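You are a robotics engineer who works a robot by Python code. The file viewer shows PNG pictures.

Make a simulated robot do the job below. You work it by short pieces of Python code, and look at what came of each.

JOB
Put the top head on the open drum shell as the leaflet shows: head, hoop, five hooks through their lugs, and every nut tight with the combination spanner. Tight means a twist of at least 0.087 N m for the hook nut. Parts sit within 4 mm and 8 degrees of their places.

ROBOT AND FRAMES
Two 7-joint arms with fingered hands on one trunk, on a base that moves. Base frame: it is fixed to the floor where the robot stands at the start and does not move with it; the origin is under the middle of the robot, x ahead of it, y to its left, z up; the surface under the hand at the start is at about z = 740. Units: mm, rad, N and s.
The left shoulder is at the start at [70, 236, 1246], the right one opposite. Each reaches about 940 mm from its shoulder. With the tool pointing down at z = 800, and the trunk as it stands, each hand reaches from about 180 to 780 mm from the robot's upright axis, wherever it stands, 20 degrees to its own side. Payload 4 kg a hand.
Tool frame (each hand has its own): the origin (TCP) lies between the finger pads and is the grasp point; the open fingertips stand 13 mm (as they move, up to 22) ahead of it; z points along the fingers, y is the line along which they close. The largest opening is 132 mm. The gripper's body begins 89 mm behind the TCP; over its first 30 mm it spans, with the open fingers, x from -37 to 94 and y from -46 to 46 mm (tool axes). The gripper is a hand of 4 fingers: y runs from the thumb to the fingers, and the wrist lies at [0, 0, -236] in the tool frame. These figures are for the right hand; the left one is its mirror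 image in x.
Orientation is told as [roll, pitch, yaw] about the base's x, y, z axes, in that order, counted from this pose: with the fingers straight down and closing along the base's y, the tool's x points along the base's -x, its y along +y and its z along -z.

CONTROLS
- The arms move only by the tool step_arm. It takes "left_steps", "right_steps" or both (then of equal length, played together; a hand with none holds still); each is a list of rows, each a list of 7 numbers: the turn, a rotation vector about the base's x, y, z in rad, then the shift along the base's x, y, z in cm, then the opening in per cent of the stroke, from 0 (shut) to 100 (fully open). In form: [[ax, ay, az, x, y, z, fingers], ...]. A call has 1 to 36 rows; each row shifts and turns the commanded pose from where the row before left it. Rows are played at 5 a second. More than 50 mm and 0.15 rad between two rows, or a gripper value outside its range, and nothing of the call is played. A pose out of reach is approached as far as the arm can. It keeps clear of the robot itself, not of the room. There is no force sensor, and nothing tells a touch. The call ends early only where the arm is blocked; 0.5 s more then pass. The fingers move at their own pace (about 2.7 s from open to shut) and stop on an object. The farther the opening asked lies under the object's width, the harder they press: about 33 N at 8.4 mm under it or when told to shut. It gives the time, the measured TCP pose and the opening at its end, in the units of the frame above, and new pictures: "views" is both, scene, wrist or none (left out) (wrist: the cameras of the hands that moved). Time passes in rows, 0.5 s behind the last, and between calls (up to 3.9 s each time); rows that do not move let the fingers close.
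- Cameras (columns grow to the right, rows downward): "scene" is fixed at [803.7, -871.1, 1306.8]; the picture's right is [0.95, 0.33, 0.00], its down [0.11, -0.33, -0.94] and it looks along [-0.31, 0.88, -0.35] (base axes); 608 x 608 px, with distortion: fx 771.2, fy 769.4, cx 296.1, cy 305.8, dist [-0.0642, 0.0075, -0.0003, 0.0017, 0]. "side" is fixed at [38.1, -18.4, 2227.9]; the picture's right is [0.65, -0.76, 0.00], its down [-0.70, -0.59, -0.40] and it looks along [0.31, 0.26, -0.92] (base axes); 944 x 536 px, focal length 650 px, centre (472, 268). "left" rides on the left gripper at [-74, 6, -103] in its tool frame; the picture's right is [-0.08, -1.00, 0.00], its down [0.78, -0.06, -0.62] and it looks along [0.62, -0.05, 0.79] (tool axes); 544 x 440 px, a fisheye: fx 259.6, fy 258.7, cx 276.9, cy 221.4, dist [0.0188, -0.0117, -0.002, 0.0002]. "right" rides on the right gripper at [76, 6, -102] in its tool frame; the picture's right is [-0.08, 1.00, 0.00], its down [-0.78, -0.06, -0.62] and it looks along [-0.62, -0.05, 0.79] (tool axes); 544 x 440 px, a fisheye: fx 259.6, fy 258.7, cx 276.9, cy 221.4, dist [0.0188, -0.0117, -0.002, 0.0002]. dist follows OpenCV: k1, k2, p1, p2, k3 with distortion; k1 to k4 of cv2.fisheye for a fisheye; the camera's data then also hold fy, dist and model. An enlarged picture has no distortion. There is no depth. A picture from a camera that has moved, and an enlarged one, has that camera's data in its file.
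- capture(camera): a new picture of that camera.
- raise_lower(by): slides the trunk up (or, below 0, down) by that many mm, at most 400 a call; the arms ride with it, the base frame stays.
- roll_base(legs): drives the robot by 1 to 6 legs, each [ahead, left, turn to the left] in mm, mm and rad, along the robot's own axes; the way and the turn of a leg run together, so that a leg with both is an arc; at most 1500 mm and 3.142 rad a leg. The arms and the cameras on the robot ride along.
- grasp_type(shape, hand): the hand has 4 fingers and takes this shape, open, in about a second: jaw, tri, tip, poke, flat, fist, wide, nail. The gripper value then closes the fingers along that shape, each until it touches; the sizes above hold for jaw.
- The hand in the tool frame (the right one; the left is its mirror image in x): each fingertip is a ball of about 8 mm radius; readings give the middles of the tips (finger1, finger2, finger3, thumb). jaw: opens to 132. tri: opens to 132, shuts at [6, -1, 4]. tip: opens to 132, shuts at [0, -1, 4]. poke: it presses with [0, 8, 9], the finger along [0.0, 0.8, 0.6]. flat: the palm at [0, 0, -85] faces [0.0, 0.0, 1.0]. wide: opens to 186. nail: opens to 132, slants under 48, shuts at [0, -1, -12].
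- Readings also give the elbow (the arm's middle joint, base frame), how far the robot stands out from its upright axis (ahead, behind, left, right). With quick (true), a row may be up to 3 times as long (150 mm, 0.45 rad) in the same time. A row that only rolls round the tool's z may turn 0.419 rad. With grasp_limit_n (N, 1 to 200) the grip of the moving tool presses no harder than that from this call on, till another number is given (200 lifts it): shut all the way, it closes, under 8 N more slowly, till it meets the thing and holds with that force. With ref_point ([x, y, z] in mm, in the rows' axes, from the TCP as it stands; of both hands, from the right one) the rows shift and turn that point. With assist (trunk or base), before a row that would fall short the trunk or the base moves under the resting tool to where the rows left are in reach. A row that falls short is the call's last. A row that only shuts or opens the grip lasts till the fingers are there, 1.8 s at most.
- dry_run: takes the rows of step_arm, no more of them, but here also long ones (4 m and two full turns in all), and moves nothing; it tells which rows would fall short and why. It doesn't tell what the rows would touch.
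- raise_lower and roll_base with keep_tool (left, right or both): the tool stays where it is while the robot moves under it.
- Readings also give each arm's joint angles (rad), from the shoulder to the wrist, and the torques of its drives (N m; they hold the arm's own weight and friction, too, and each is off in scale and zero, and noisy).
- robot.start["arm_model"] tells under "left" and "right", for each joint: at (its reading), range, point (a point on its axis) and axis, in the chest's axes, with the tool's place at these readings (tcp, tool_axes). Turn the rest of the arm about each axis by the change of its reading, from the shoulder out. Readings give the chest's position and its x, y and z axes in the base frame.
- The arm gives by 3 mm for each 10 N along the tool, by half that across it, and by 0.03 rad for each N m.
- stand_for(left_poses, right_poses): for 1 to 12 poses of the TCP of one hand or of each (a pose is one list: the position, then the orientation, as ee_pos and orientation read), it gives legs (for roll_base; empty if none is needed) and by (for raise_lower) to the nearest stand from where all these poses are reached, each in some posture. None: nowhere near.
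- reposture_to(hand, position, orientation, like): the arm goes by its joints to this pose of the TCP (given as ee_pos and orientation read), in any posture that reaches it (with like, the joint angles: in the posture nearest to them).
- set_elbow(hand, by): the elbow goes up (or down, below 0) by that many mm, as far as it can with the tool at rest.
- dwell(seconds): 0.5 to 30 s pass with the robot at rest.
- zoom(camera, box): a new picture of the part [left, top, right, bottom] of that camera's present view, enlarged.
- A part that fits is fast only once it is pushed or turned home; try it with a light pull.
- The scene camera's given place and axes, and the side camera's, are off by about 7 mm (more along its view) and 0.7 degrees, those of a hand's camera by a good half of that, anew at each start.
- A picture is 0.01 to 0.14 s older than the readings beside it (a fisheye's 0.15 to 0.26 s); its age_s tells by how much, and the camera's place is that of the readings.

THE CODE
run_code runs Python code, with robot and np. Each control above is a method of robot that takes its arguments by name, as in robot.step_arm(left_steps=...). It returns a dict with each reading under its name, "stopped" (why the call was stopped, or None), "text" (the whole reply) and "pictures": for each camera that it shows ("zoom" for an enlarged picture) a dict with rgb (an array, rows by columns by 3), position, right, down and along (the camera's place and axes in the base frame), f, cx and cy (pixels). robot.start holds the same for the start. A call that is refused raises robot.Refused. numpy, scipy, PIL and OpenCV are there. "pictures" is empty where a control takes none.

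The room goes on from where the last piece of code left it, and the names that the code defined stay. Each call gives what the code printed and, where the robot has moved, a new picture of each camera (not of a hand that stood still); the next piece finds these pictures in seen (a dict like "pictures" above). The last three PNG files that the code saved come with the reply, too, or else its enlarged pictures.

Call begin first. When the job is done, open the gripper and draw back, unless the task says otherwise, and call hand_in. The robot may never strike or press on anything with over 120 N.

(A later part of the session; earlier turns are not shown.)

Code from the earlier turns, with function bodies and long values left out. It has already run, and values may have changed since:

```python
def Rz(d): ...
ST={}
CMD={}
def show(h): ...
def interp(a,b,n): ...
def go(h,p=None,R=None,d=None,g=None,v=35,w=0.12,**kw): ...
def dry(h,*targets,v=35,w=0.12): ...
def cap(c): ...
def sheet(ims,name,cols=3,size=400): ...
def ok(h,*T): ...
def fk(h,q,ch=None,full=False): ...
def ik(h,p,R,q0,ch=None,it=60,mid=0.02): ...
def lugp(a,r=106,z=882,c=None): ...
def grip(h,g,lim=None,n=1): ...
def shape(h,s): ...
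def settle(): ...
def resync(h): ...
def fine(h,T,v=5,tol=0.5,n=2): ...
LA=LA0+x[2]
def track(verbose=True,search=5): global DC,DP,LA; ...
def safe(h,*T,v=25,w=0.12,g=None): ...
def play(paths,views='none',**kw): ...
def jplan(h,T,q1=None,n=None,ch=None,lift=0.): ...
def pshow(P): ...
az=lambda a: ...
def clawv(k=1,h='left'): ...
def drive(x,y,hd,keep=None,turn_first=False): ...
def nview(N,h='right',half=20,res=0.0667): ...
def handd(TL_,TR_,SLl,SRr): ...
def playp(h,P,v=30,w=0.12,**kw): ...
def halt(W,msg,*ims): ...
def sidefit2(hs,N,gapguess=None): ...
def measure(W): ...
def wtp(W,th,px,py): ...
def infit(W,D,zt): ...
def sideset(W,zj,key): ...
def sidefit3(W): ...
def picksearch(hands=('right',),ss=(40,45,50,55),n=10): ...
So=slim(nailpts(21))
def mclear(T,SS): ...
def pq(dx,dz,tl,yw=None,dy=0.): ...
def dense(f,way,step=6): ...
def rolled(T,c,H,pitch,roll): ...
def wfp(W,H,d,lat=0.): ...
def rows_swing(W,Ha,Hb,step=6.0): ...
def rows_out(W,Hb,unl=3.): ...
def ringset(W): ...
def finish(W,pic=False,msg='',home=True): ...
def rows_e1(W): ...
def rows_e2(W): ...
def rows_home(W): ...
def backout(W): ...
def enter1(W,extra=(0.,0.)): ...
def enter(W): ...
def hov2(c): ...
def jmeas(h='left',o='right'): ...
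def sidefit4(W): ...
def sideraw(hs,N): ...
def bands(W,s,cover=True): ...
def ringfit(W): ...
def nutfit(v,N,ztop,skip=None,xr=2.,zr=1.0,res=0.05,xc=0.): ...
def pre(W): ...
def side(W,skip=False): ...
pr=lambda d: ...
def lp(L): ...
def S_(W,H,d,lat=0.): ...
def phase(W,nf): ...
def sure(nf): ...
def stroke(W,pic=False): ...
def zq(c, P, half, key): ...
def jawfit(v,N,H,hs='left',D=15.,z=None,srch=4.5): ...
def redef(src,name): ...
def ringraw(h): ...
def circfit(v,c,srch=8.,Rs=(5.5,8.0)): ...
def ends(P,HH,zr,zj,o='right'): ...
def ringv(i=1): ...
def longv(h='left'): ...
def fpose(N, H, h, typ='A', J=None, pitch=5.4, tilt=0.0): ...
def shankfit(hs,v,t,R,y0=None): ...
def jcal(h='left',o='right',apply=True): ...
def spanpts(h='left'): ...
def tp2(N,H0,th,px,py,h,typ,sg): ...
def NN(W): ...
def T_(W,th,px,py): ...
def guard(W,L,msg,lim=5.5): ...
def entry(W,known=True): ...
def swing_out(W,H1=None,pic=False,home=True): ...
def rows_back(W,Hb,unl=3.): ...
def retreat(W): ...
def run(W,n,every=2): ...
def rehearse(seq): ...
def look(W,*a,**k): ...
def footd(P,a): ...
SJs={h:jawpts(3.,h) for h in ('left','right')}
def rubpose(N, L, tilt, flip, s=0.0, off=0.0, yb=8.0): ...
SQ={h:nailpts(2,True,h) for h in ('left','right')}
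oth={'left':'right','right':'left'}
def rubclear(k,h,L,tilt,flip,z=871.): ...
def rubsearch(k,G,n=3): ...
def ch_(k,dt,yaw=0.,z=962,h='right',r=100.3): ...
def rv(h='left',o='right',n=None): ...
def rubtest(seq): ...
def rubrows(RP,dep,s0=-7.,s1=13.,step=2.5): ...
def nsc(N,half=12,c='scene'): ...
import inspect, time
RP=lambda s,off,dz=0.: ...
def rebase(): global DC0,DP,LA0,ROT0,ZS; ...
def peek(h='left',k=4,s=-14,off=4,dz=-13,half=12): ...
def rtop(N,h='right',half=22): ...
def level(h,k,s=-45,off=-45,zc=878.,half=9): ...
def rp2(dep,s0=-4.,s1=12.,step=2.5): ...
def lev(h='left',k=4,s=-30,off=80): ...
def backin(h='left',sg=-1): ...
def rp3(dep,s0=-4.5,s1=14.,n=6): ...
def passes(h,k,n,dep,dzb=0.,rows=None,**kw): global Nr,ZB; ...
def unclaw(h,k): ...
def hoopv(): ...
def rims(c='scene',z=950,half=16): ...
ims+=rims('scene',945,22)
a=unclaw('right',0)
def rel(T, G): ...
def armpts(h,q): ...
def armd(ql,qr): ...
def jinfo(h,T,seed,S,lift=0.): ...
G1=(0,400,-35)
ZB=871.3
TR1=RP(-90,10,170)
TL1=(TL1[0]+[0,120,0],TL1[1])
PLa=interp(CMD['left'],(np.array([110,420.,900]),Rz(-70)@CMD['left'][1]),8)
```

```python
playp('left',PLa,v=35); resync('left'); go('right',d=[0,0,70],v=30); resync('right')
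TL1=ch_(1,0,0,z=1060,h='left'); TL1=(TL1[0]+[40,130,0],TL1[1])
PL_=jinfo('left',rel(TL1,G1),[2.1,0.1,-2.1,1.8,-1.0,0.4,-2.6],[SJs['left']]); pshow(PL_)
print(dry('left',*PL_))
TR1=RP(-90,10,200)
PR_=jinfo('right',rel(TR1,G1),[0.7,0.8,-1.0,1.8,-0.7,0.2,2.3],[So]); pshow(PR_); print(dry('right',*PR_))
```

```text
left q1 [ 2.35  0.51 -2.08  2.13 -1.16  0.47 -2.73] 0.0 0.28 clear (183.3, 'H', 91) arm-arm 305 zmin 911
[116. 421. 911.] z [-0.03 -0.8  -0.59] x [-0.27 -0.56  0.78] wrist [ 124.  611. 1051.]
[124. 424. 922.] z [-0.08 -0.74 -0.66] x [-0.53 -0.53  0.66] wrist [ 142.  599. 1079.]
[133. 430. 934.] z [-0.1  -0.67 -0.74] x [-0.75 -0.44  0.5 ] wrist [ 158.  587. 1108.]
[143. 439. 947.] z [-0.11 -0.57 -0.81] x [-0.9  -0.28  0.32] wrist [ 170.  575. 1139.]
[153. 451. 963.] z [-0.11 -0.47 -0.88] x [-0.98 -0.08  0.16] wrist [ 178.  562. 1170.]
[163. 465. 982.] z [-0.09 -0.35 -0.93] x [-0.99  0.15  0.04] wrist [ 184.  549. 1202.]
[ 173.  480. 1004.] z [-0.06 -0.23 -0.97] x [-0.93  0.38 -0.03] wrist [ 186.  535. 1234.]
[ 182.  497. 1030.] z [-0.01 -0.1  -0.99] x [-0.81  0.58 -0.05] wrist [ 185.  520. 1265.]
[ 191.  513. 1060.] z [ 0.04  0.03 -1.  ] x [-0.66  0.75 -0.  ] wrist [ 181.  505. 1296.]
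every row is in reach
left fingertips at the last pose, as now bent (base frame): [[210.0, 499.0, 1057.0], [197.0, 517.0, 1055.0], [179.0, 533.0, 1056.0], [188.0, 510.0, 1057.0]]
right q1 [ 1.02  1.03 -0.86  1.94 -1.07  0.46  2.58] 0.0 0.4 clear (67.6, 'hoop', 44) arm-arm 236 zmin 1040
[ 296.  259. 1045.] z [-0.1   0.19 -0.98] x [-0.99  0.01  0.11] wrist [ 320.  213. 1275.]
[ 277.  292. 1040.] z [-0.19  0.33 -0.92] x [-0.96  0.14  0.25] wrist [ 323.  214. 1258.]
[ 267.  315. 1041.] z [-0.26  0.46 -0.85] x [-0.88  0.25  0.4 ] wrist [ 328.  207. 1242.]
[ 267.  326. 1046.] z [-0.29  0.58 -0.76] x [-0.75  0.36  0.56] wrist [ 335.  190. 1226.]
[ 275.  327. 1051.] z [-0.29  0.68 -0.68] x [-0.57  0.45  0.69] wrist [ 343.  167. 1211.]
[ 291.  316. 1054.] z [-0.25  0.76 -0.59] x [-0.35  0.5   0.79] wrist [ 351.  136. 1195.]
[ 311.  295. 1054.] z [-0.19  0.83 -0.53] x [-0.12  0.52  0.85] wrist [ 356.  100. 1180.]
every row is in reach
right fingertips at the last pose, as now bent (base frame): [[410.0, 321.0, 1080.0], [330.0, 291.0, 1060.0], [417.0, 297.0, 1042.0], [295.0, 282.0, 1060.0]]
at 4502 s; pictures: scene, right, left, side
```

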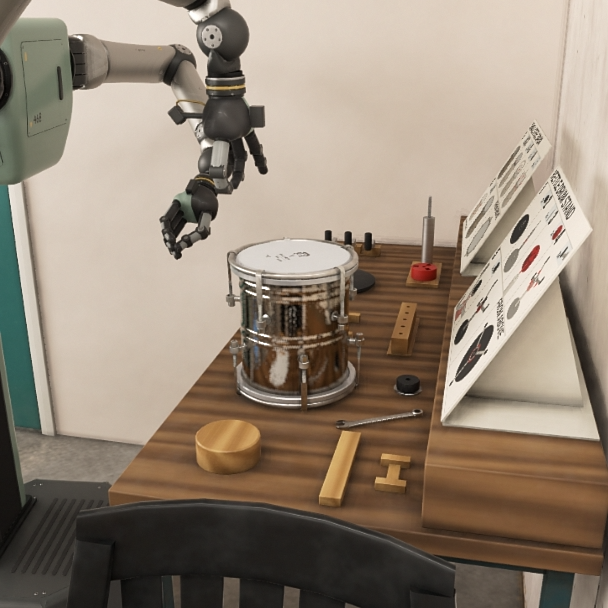

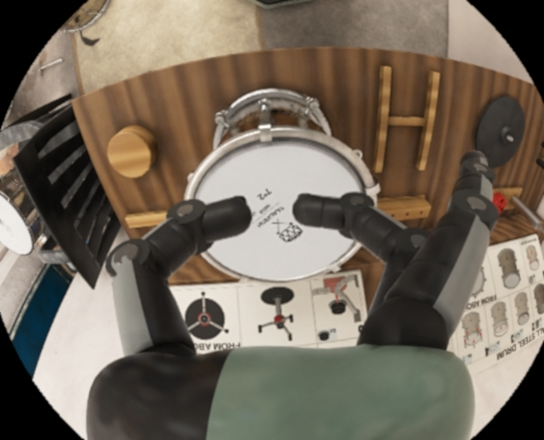

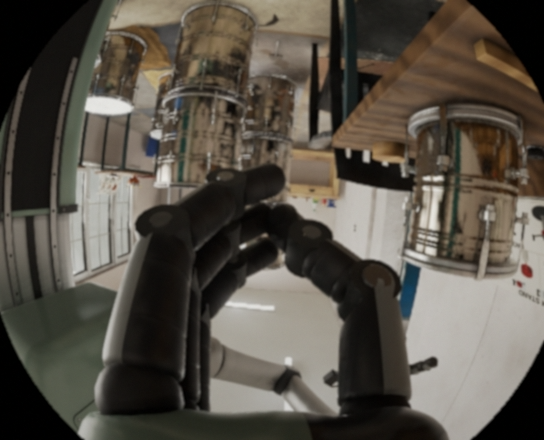

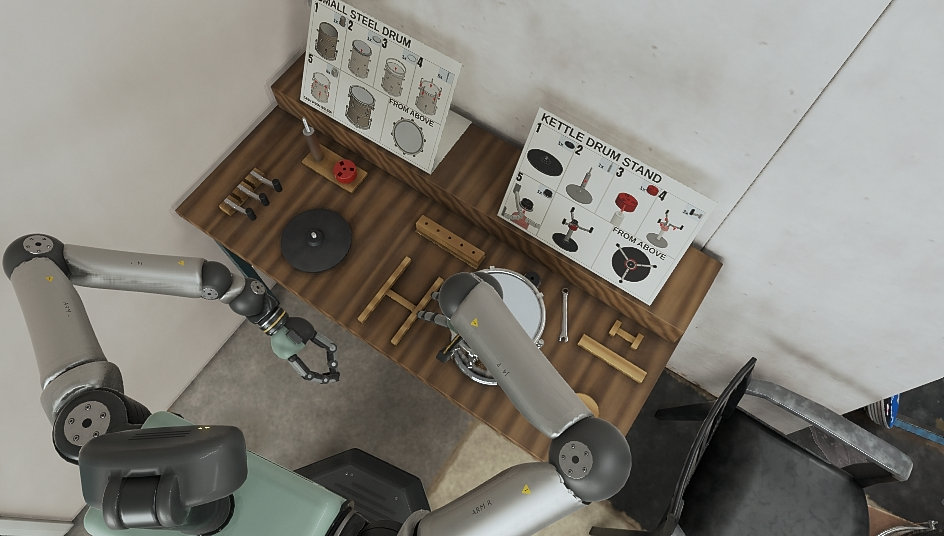

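```python
playp('left',PL_,v=35,w=0.14); playp('right',PR_,v=35,w=0.14)
shape('left','nail'); grip('left',14,7); shape('right','jaw'); grip('right',0,4,n=2)
print({k:v for k,v in ST.items() if 'elbow' in k or 'stands' in k})
drive(-200,260,-10); print({k:v for k,v in ST.items() if 'elbow' in k})
drive(0,400,-35); print({k:v for k,v in ST.items() if 'elbow' in k}); show('left'); show('right'); track()
```

```text
{'left_elbow': [-19.4, 700.1, 1473.1], 'right_elbow': [174.4, -191.8, 1254.3], 'stands out': [558.0, 288.0, 447.0, 614.0]}
base None [-201.6, 260.3, -0.161] [-197.6, 261.1, 1237.9] {}
{'left_elbow': [144.7, 583.0, 1471.5], 'right_elbow': [-53.7, -307.3, 1256.8]}
base None [5.7, 402.8, -0.622] [6.8, 398.4, 1238.9] {}
{'left_elbow': [455.0, 536.0, 1469.2], 'right_elbow': [-111.4, -177.9, 1254.3]}
left pos [ 445.   254.9 1059.5] ori [  2.922   0.057 -99.924] w 18.7 err [-0.252  0.169 -0.184] [0. 0. 0.] q [ 2.44   0.473 -2.18   2.152 -1.051  0.497 -2.686]
right pos [ 353.5   24.8 1053.9] ori [   0.057   58.27  -127.483] w 0.0 err [ 0.031 -0.557  0.245] [0. 0. 0.] q [ 1.7    1.145 -1.77   1.997 -0.571  0.574  2.745]
drum [418.074 230.223  -0.001] change [-0.001 -0.006  0.001] res 0.01 [0.91, 0.53, 0.97]
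at 4529 s; pictures: scene, right, left, side, 9849_zoom.png
```

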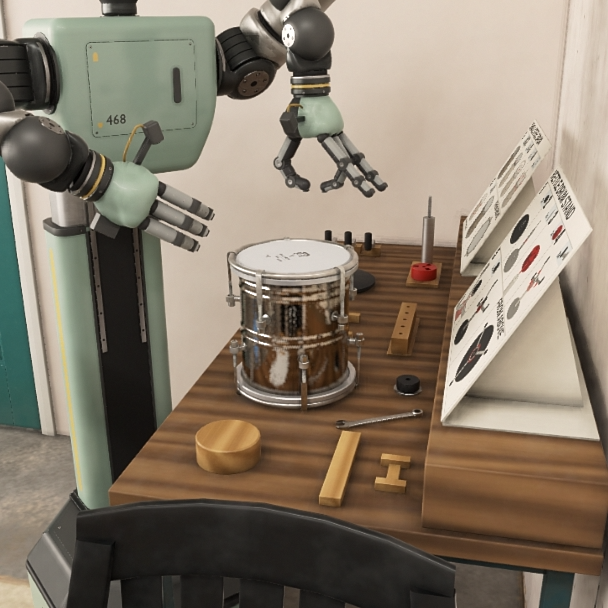

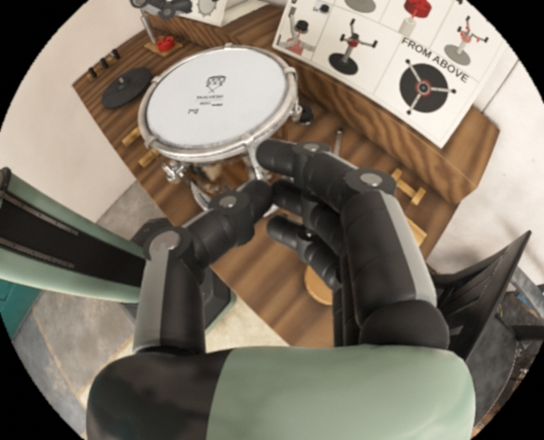

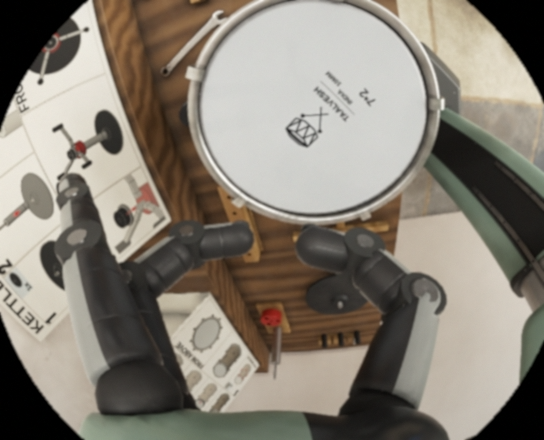

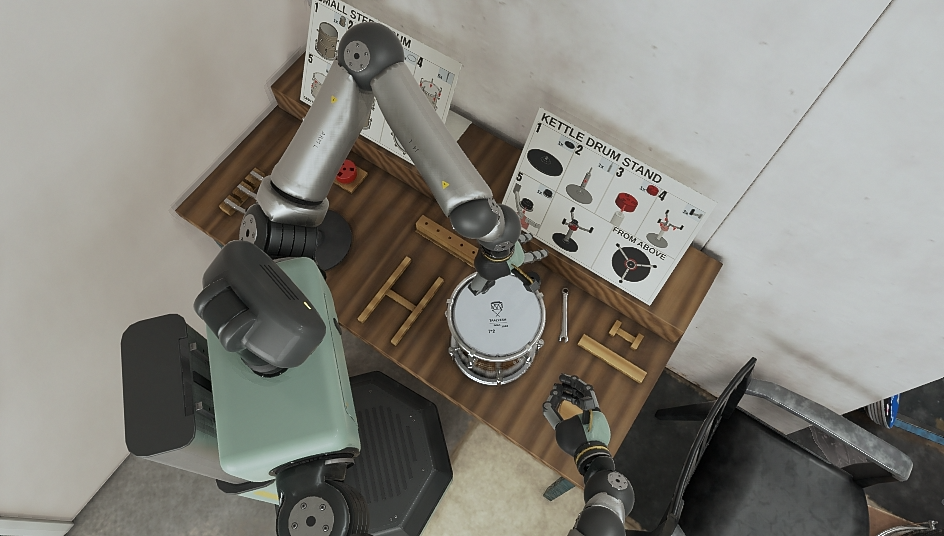

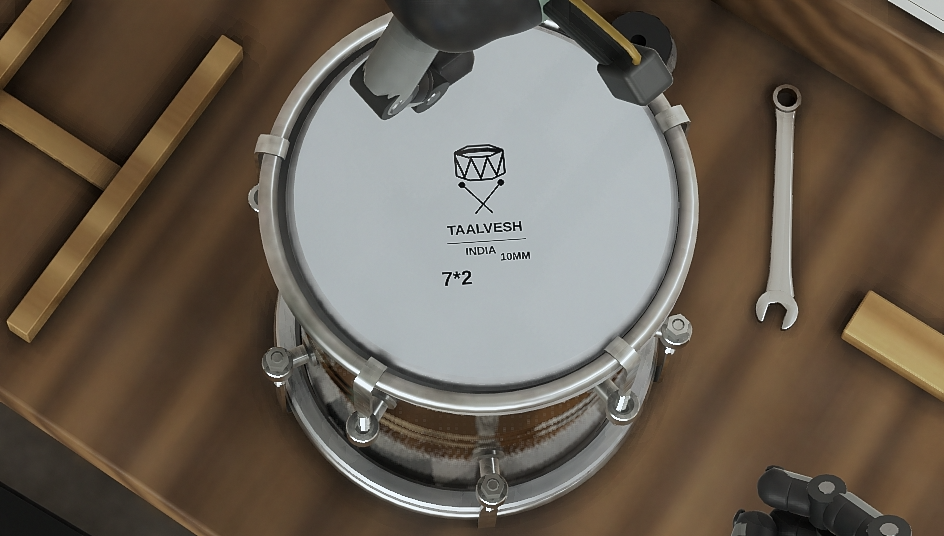

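```python
rebase(); Nr=lugp(LA[1],105.8,ZB); Lr=LA[1]-28
safe('left',ch_(1,0,0,z=1030,h='left'),ch_(1,0,0,z=985,h='left'),v=30); resync('left')
P=interp(CMD['right'],RP(-70,10,15),6); print([mclear(x,[SJs['right']]) for x in P+[RP(-20,8),RP(0,4),RP(14,2)]])
assert ok('right',*P,RP(0,0)); playp('right',P); resync('right'); show('right')
fine('left',ch_(1,-1.5,0,z=970,h='left'),v=10,n=1); show('left')
sheet([clawv(1,'left'),nsc(lugp(LA[1],106,877)),cap('left'),cap('right')],'b.png',2,600)
```

```text
[(100.3, 'hook1', 15), (84.1, 'hook1', 63), (71.9, 'hook1', 63), (67.8, 'hook1', 63), (64.1, 'hook1', 63), (57.0, 'lug1', 63), (16.8, 'lug1', 48), (7.6, 'lug1', 48), (2.7, 'bead', 15)]
right pos [364.5  44.1 869. ] ori [   0.172   58.213 -127.483] w 0.0 err [-0.267 -1.052  0.322] [0. 0. 0.] q [ 1.374  0.974 -1.925  1.803 -0.309  0.452  2.503]
left pos [402.1 131.4 969.6] ori [  3.209  -0.172 -99.408] w 18.7 err [ 0.287  0.15  -0.4  ] [-0.203 -0.178 -0.161] q [ 2.164  0.099 -2.15   1.859 -0.955  0.38  -2.546]
at 4538 s; pictures: scene, right, left, side, b.png
```

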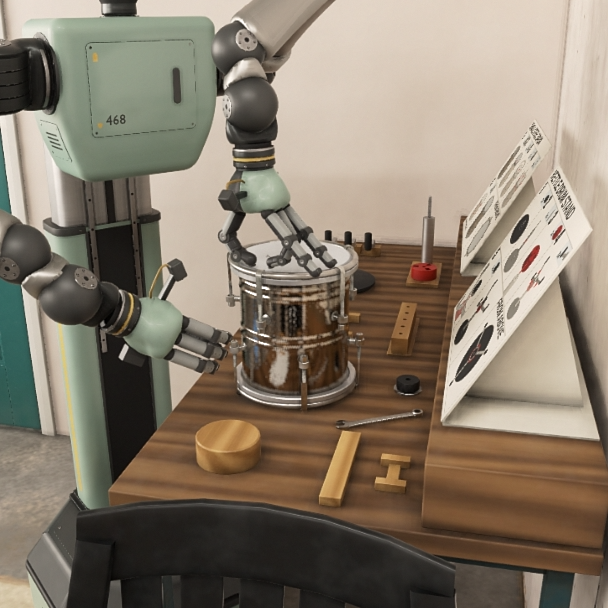

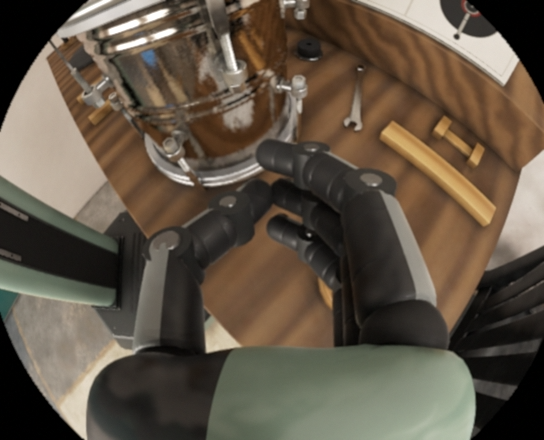

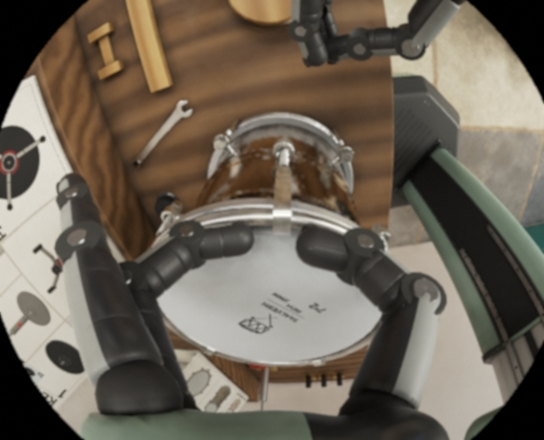

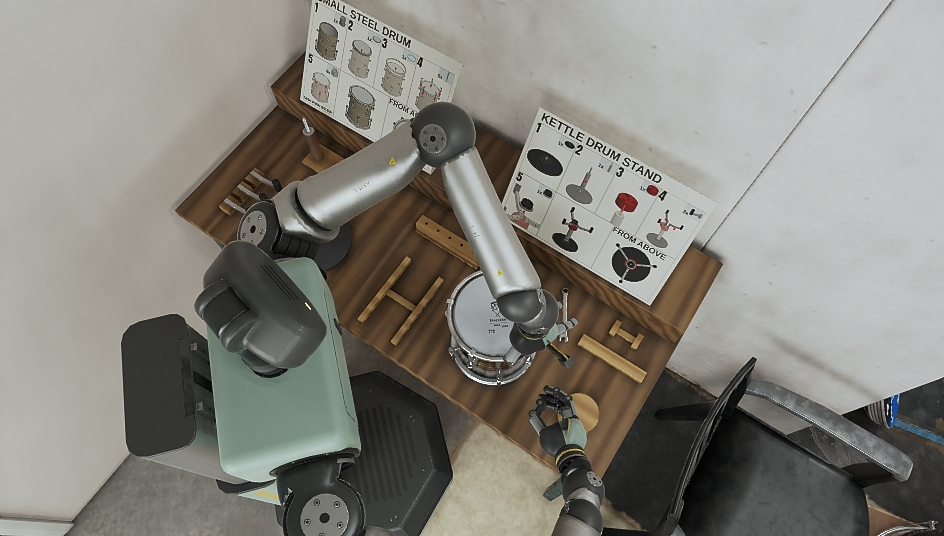

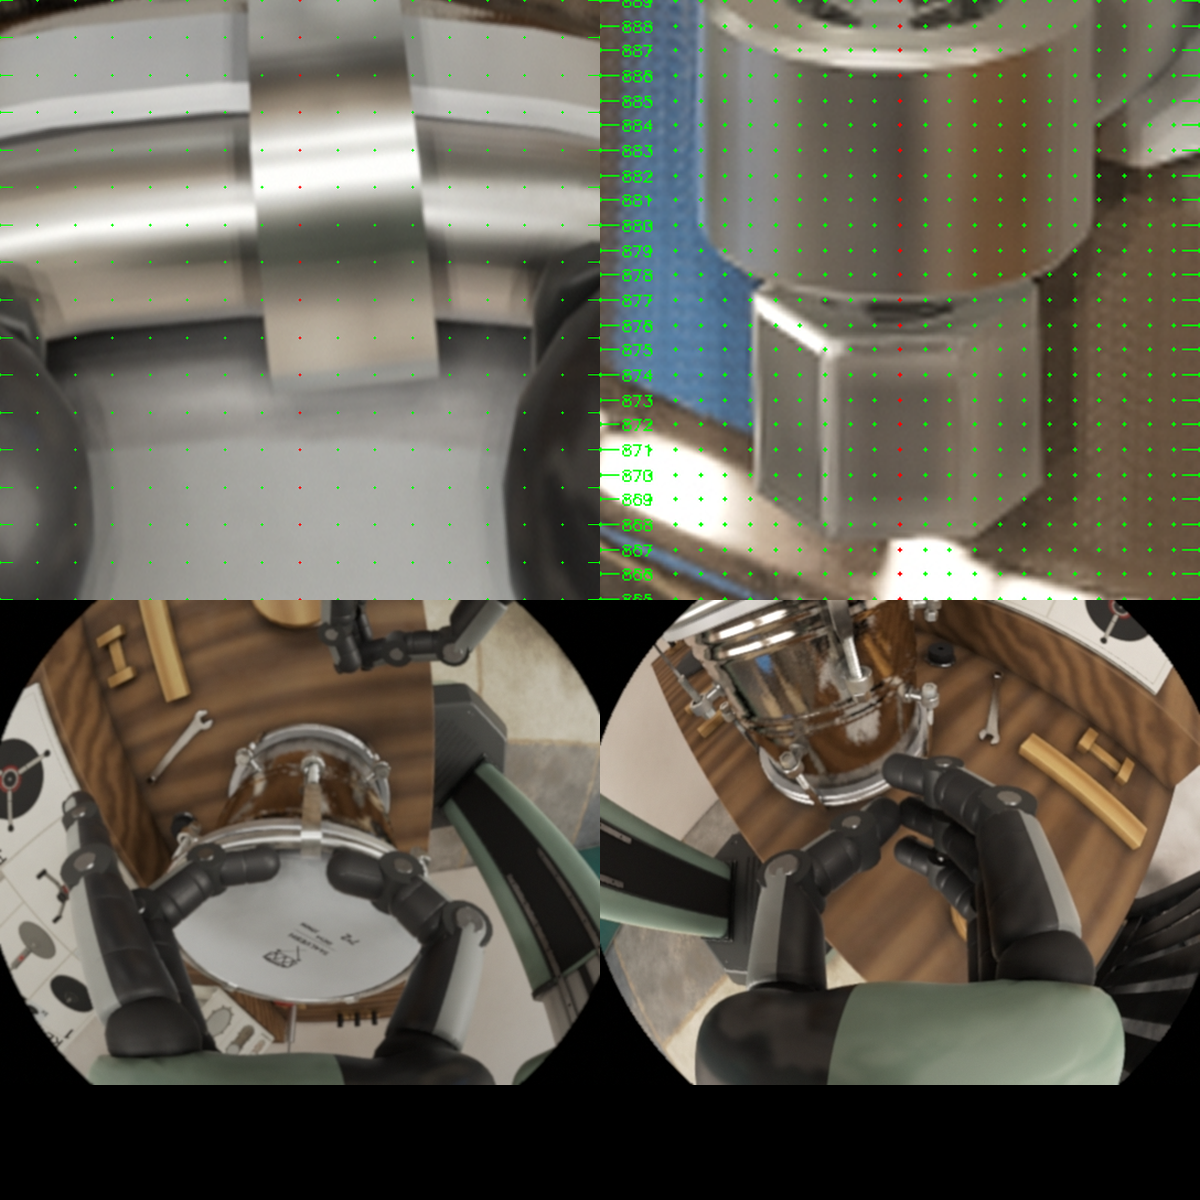

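```python
fine('left',ch_(1,-3.2,2,z=962.5,h='left'),v=5); show('left')
sheet([clawv(1,'left')],'b.png',1,600)
```

```text
left pos [399.6 130.9 961.7] ori [  3.094   0.229 -97.002] w 18.7 err [-0.542 -0.67  -0.8  ] [ 0.216 -0.122  0.245] q [ 2.147  0.093 -2.15   1.855 -0.96   0.37  -2.503]
at 4541 s; pictures: scene, left, side, b.png
```

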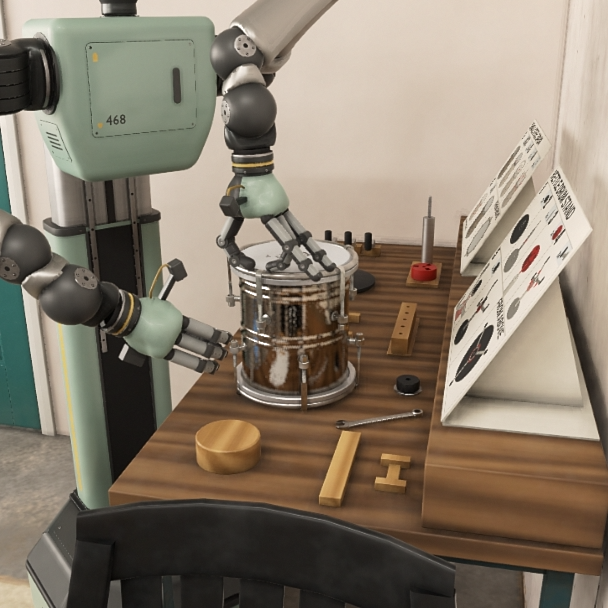

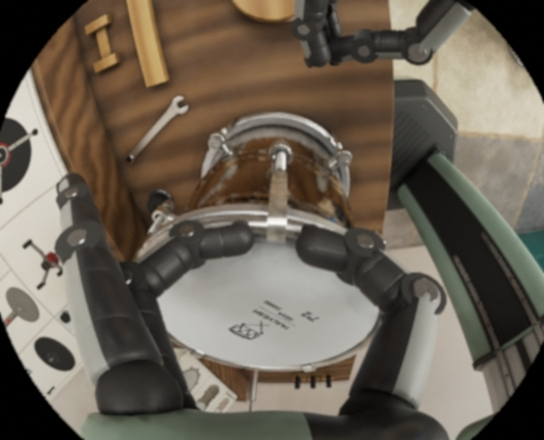

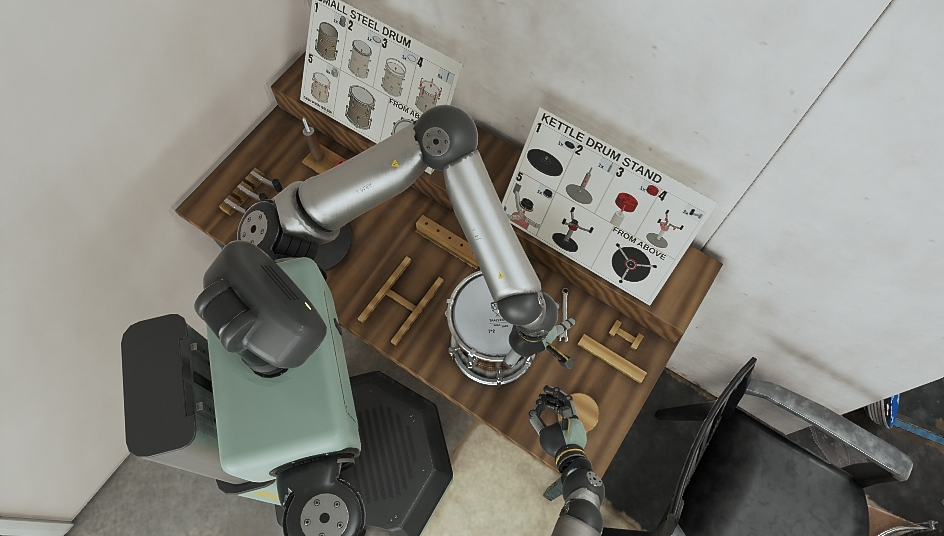

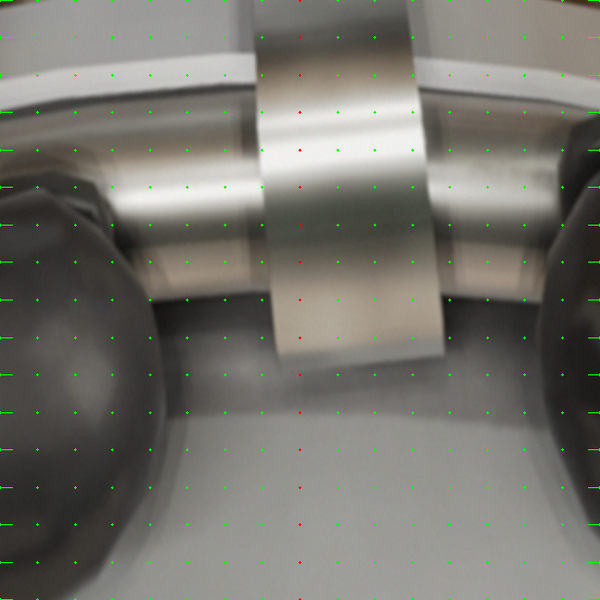

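```python
grip('left',0,7); settle(); a=clawv(1,'left')
go('left',*ch_(1,-0.6,-2,z=962.5,h='left'),v=1,w=0.02); b=clawv(1,'left')
go('left',d=[0,0,-2.0],v=2); c=clawv(1,'left'); show('left'); track()
backin('right'); d=rtop(lugp(LA[1],106,871),'left')
sheet([a,b,c,d,nsc(lugp(LA[1],106,875),20)],'b.png',3,400)
```

```text
left pos [402.1 130.9 961.1] ori [   3.094    0.115 -101.012] w 1.3 err [-0.593 -0.158  0.6  ] [ 0.094 -0.114  0.235] q [ 2.152  0.093 -2.161  1.854 -0.948  0.372 -2.574]
drum [418.073 230.212  -0.003] change [-0.001 -0.01  -0.003] res 0.0 [0.99, 0.99, 0.14]
at 4548 s; pictures: scene, right, left, side, b.png
```

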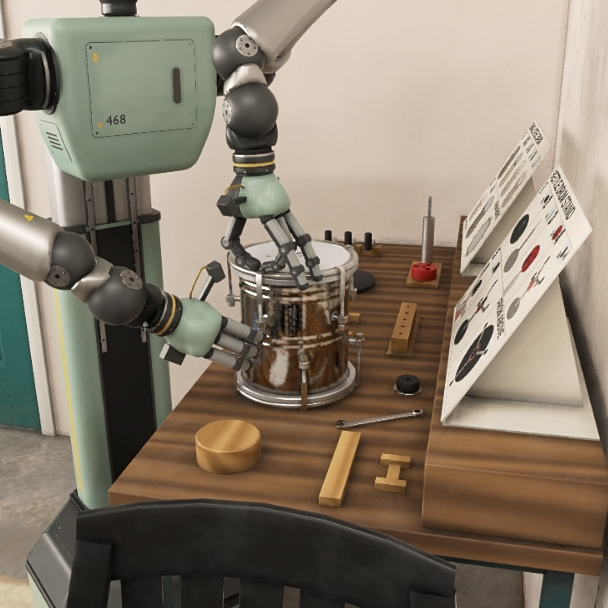

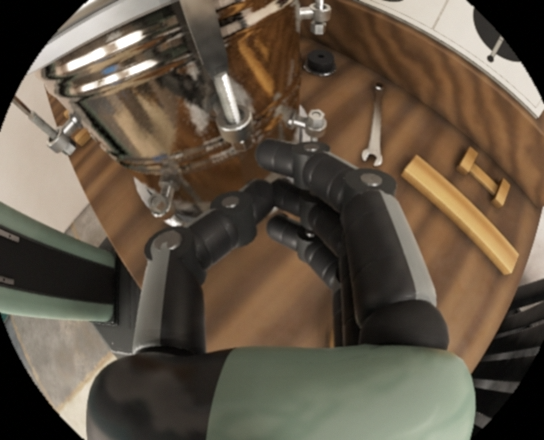

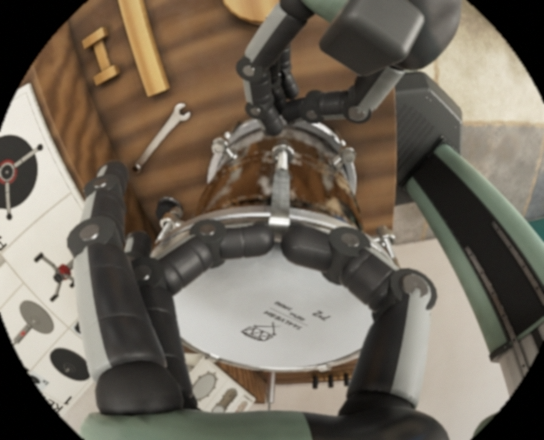

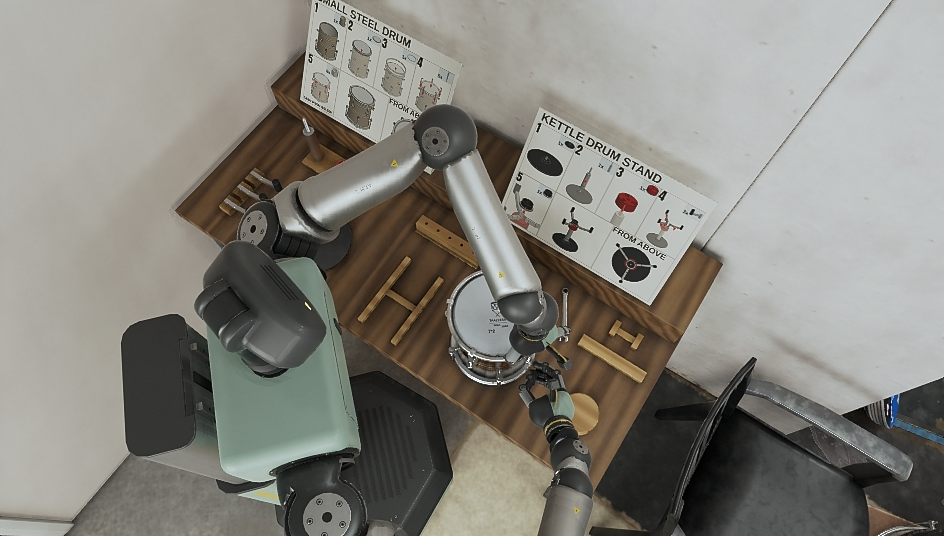

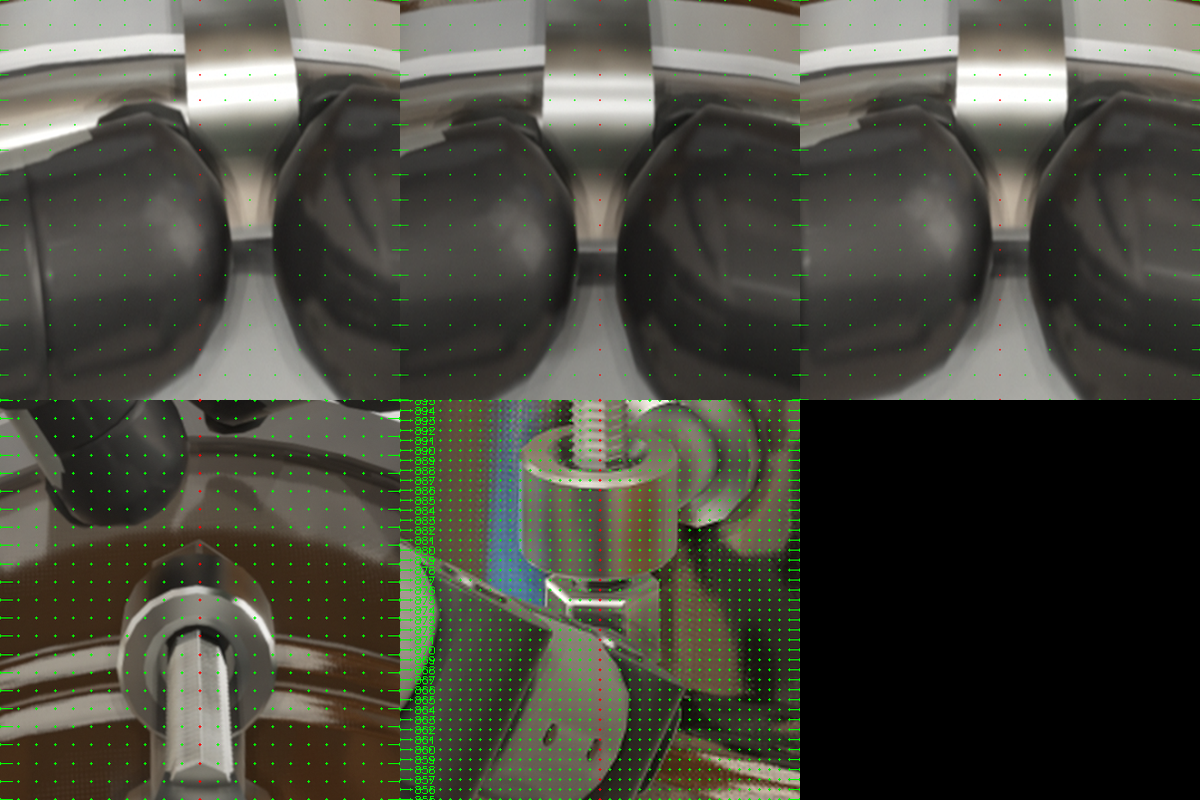

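```python
go('left',d=[0,0,-0.7],v=2)
def scl(h,k,s=-40,off=5,dz=-15):
    go(h,*RP(s,off,dz),v=25); return nsc(lugp(LA[k],106,877))
ZB=871.2; Nr=lugp(LA[1],105.8,ZB)
passes('right',1,2,13,0.25); a=scl('right',1); go('right',*RP(-8,4),v=15); resync('right')
passes('right',1,2,13,0.25); b=scl('right',1)
sheet([a,b,clawv(1,'left')],'b.png',2,600)
```

```text
drum [418.054 230.936  -0.128] change [-0.019  0.724 -0.125] res 0.04 [0.91, 0.93, 0.15]
drum [418.02  230.987  -0.135] change [-0.035  0.051 -0.007] res 0.03 [0.91, 0.94, 0.18]
drum [417.947 231.099  -0.171] change [-0.073  0.112 -0.036] res 0.01 [0.91, 0.93, 0.17]
drum [417.918 231.154  -0.185] change [-0.029  0.055 -0.014] res 0.01 [0.91, 0.91, 0.18]
at 4585 s; pictures: scene, right, side, b.png
```

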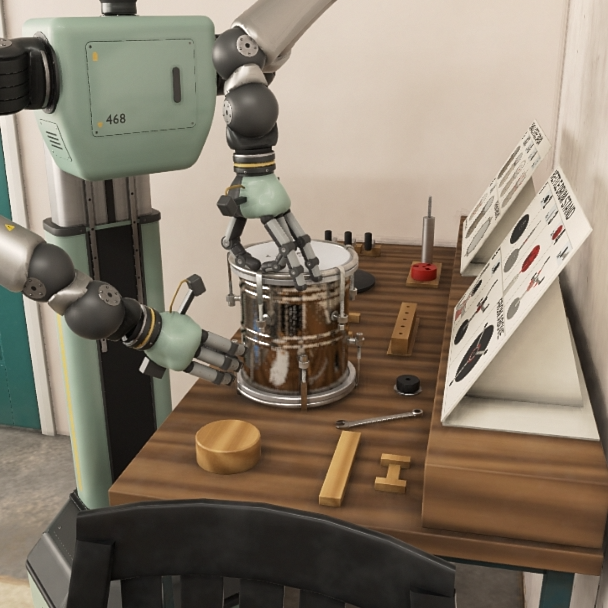

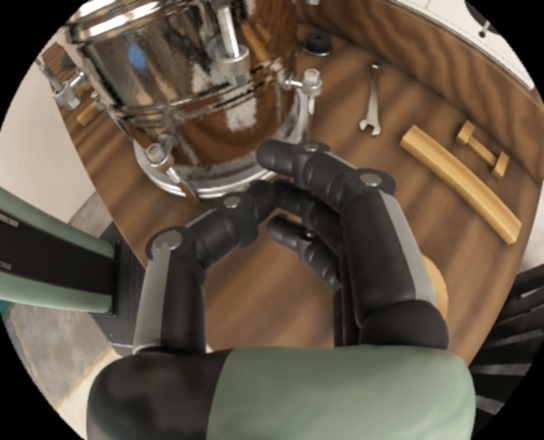

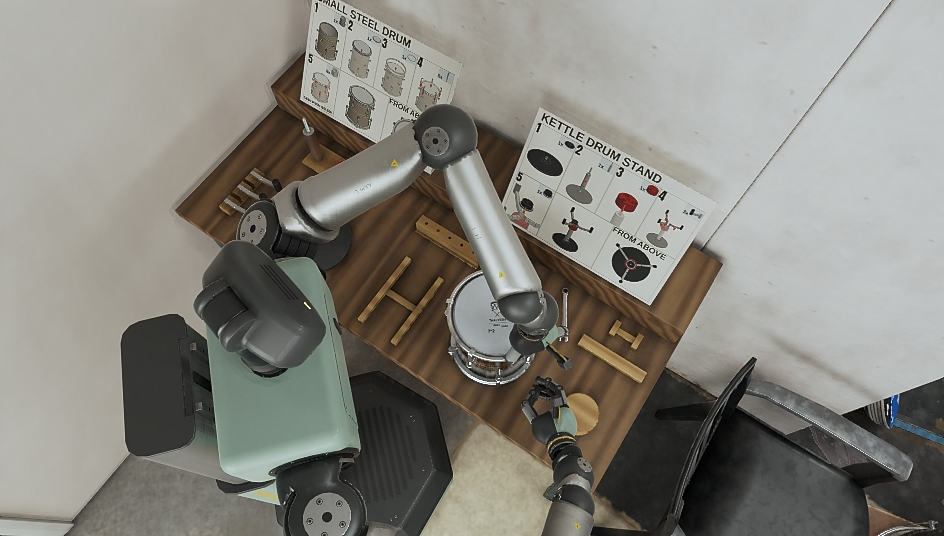

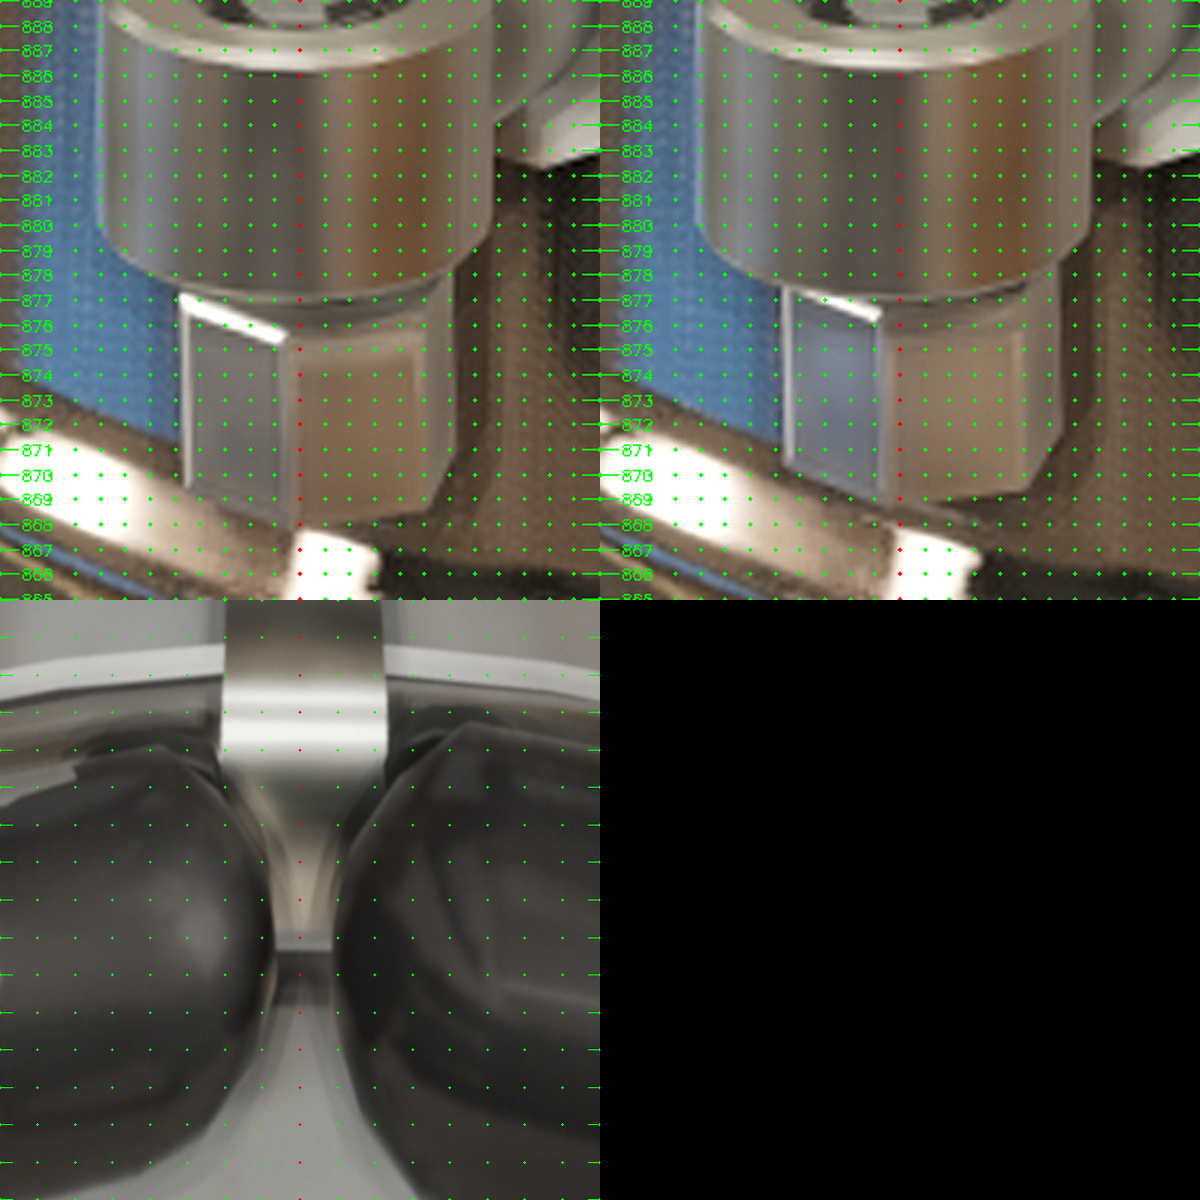

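```python
go('right',*RP(-8,4),v=15); resync('right')
passes('right',1,2,13,0.15); a=scl('right',1)
def singles(h,k,n,dep=12.5,view=None):
    global Nr
    ims=[]
    for i in range(n):
        go(h,*RP(-8,4),v=20); resync(h); play({h:rp3(dep)}); d=track(); Nr=lugp(LA[k],105.8,ZB); ims.append((view or scl)(h,k))
        if d is None or np.hypot(d[0],d[1])>0.35: break
    return ims
ims=singles('right',1,2)
sheet([b,a]+ims,'b.png',2,600)
```

```text
drum [417.889 231.132  -0.243] change [-0.029 -0.021 -0.058] res 0.01 [0.91, 0.92, 0.16]
drum [417.891 231.183  -0.264] change [ 0.001  0.051 -0.02 ] res 0.02 [0.92, 0.93, 0.19]
drum [417.883 231.158  -0.284] change [-0.007 -0.025 -0.02 ] res 0.03 [0.92, 0.95, 0.17]
drum [417.882 231.2    -0.287] change [-0.001  0.041 -0.003] res 0.03 [0.92, 0.95, 0.17]
at 4630 s; pictures: scene, side, b.png
```

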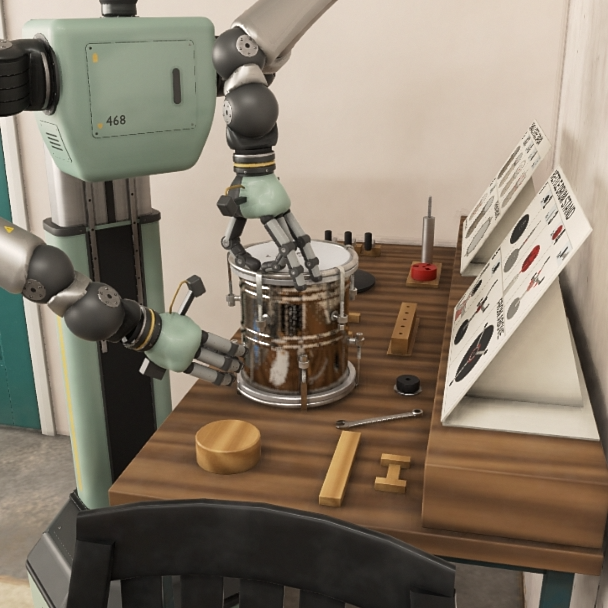

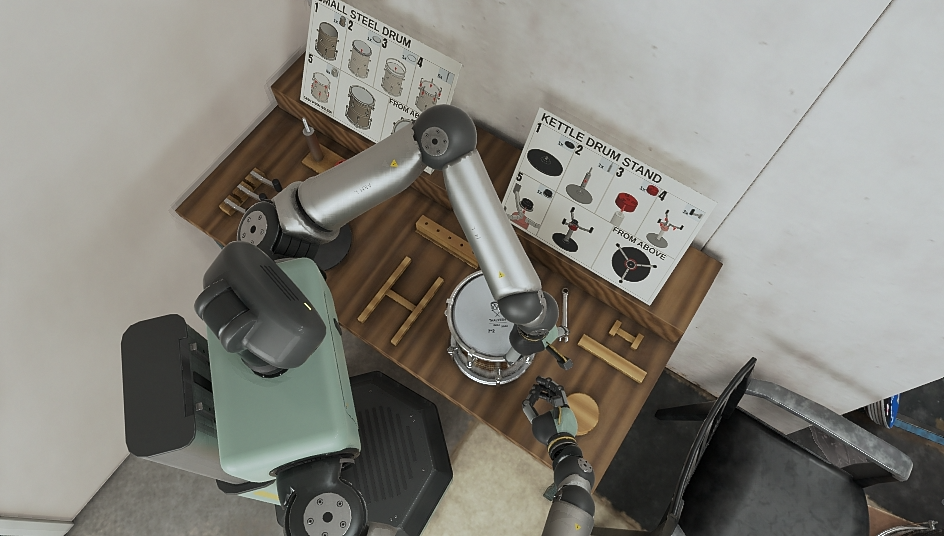

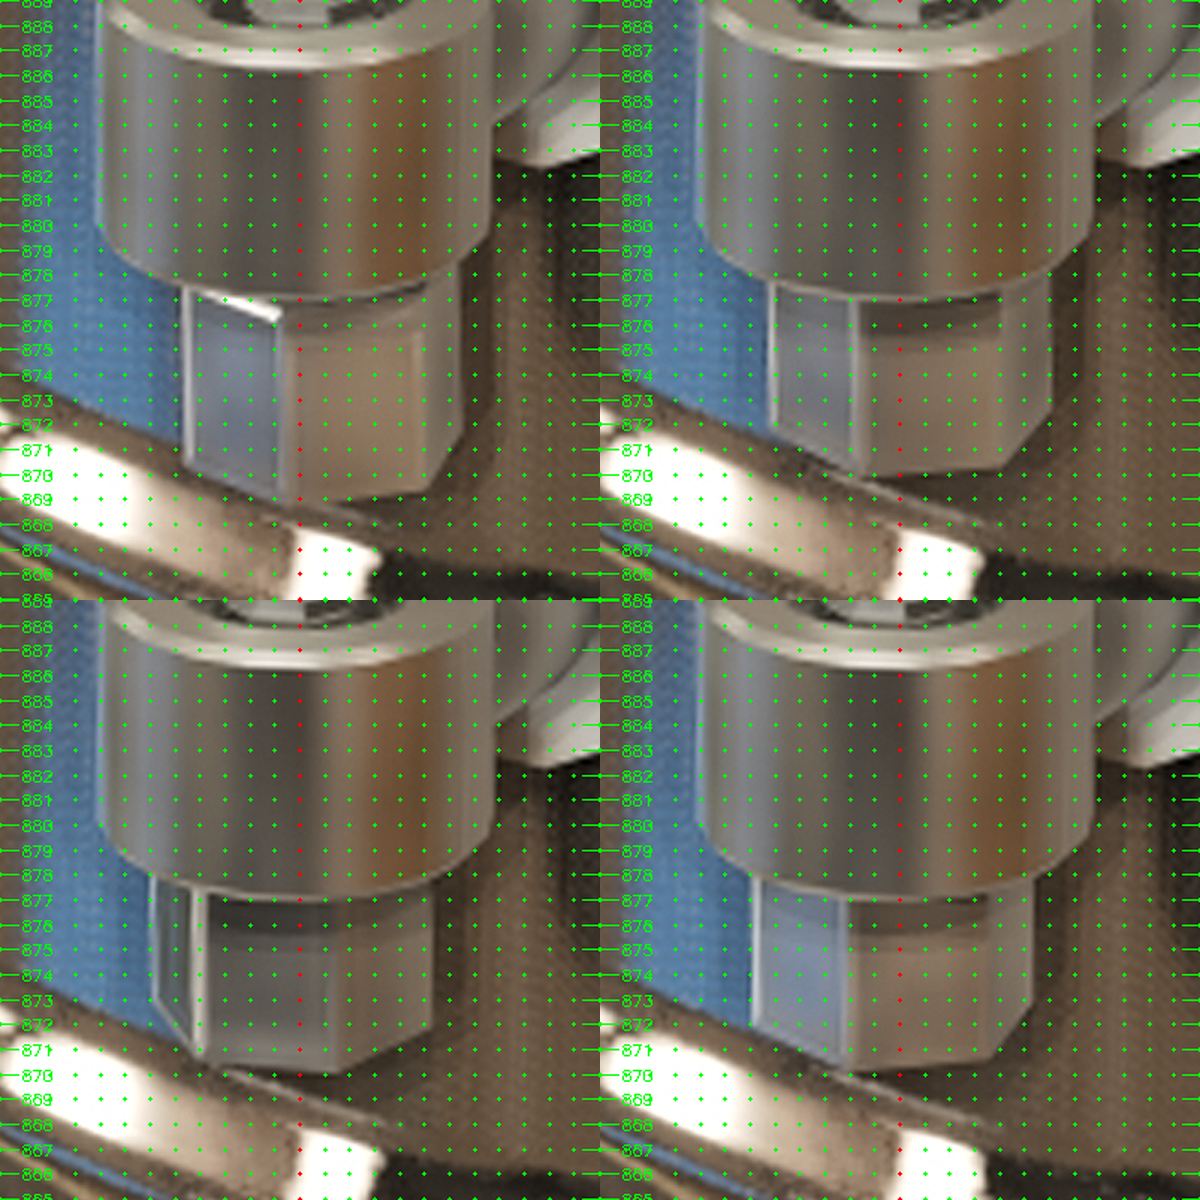

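```python
ims2=singles('right',1,2,13)
sheet([ims[-1]]+ims2+[clawv(1,'left')],'b.png',2,600)
```

```text
drum [417.876 231.183  -0.307] change [-0.006 -0.016 -0.02 ] res 0.04 [0.92, 0.96, 0.18]
drum [417.867 231.195  -0.311] change [-0.009  0.012 -0.004] res 0.04 [0.92, 0.96, 0.17]
at 4653 s; pictures: scene, side, b.png
```

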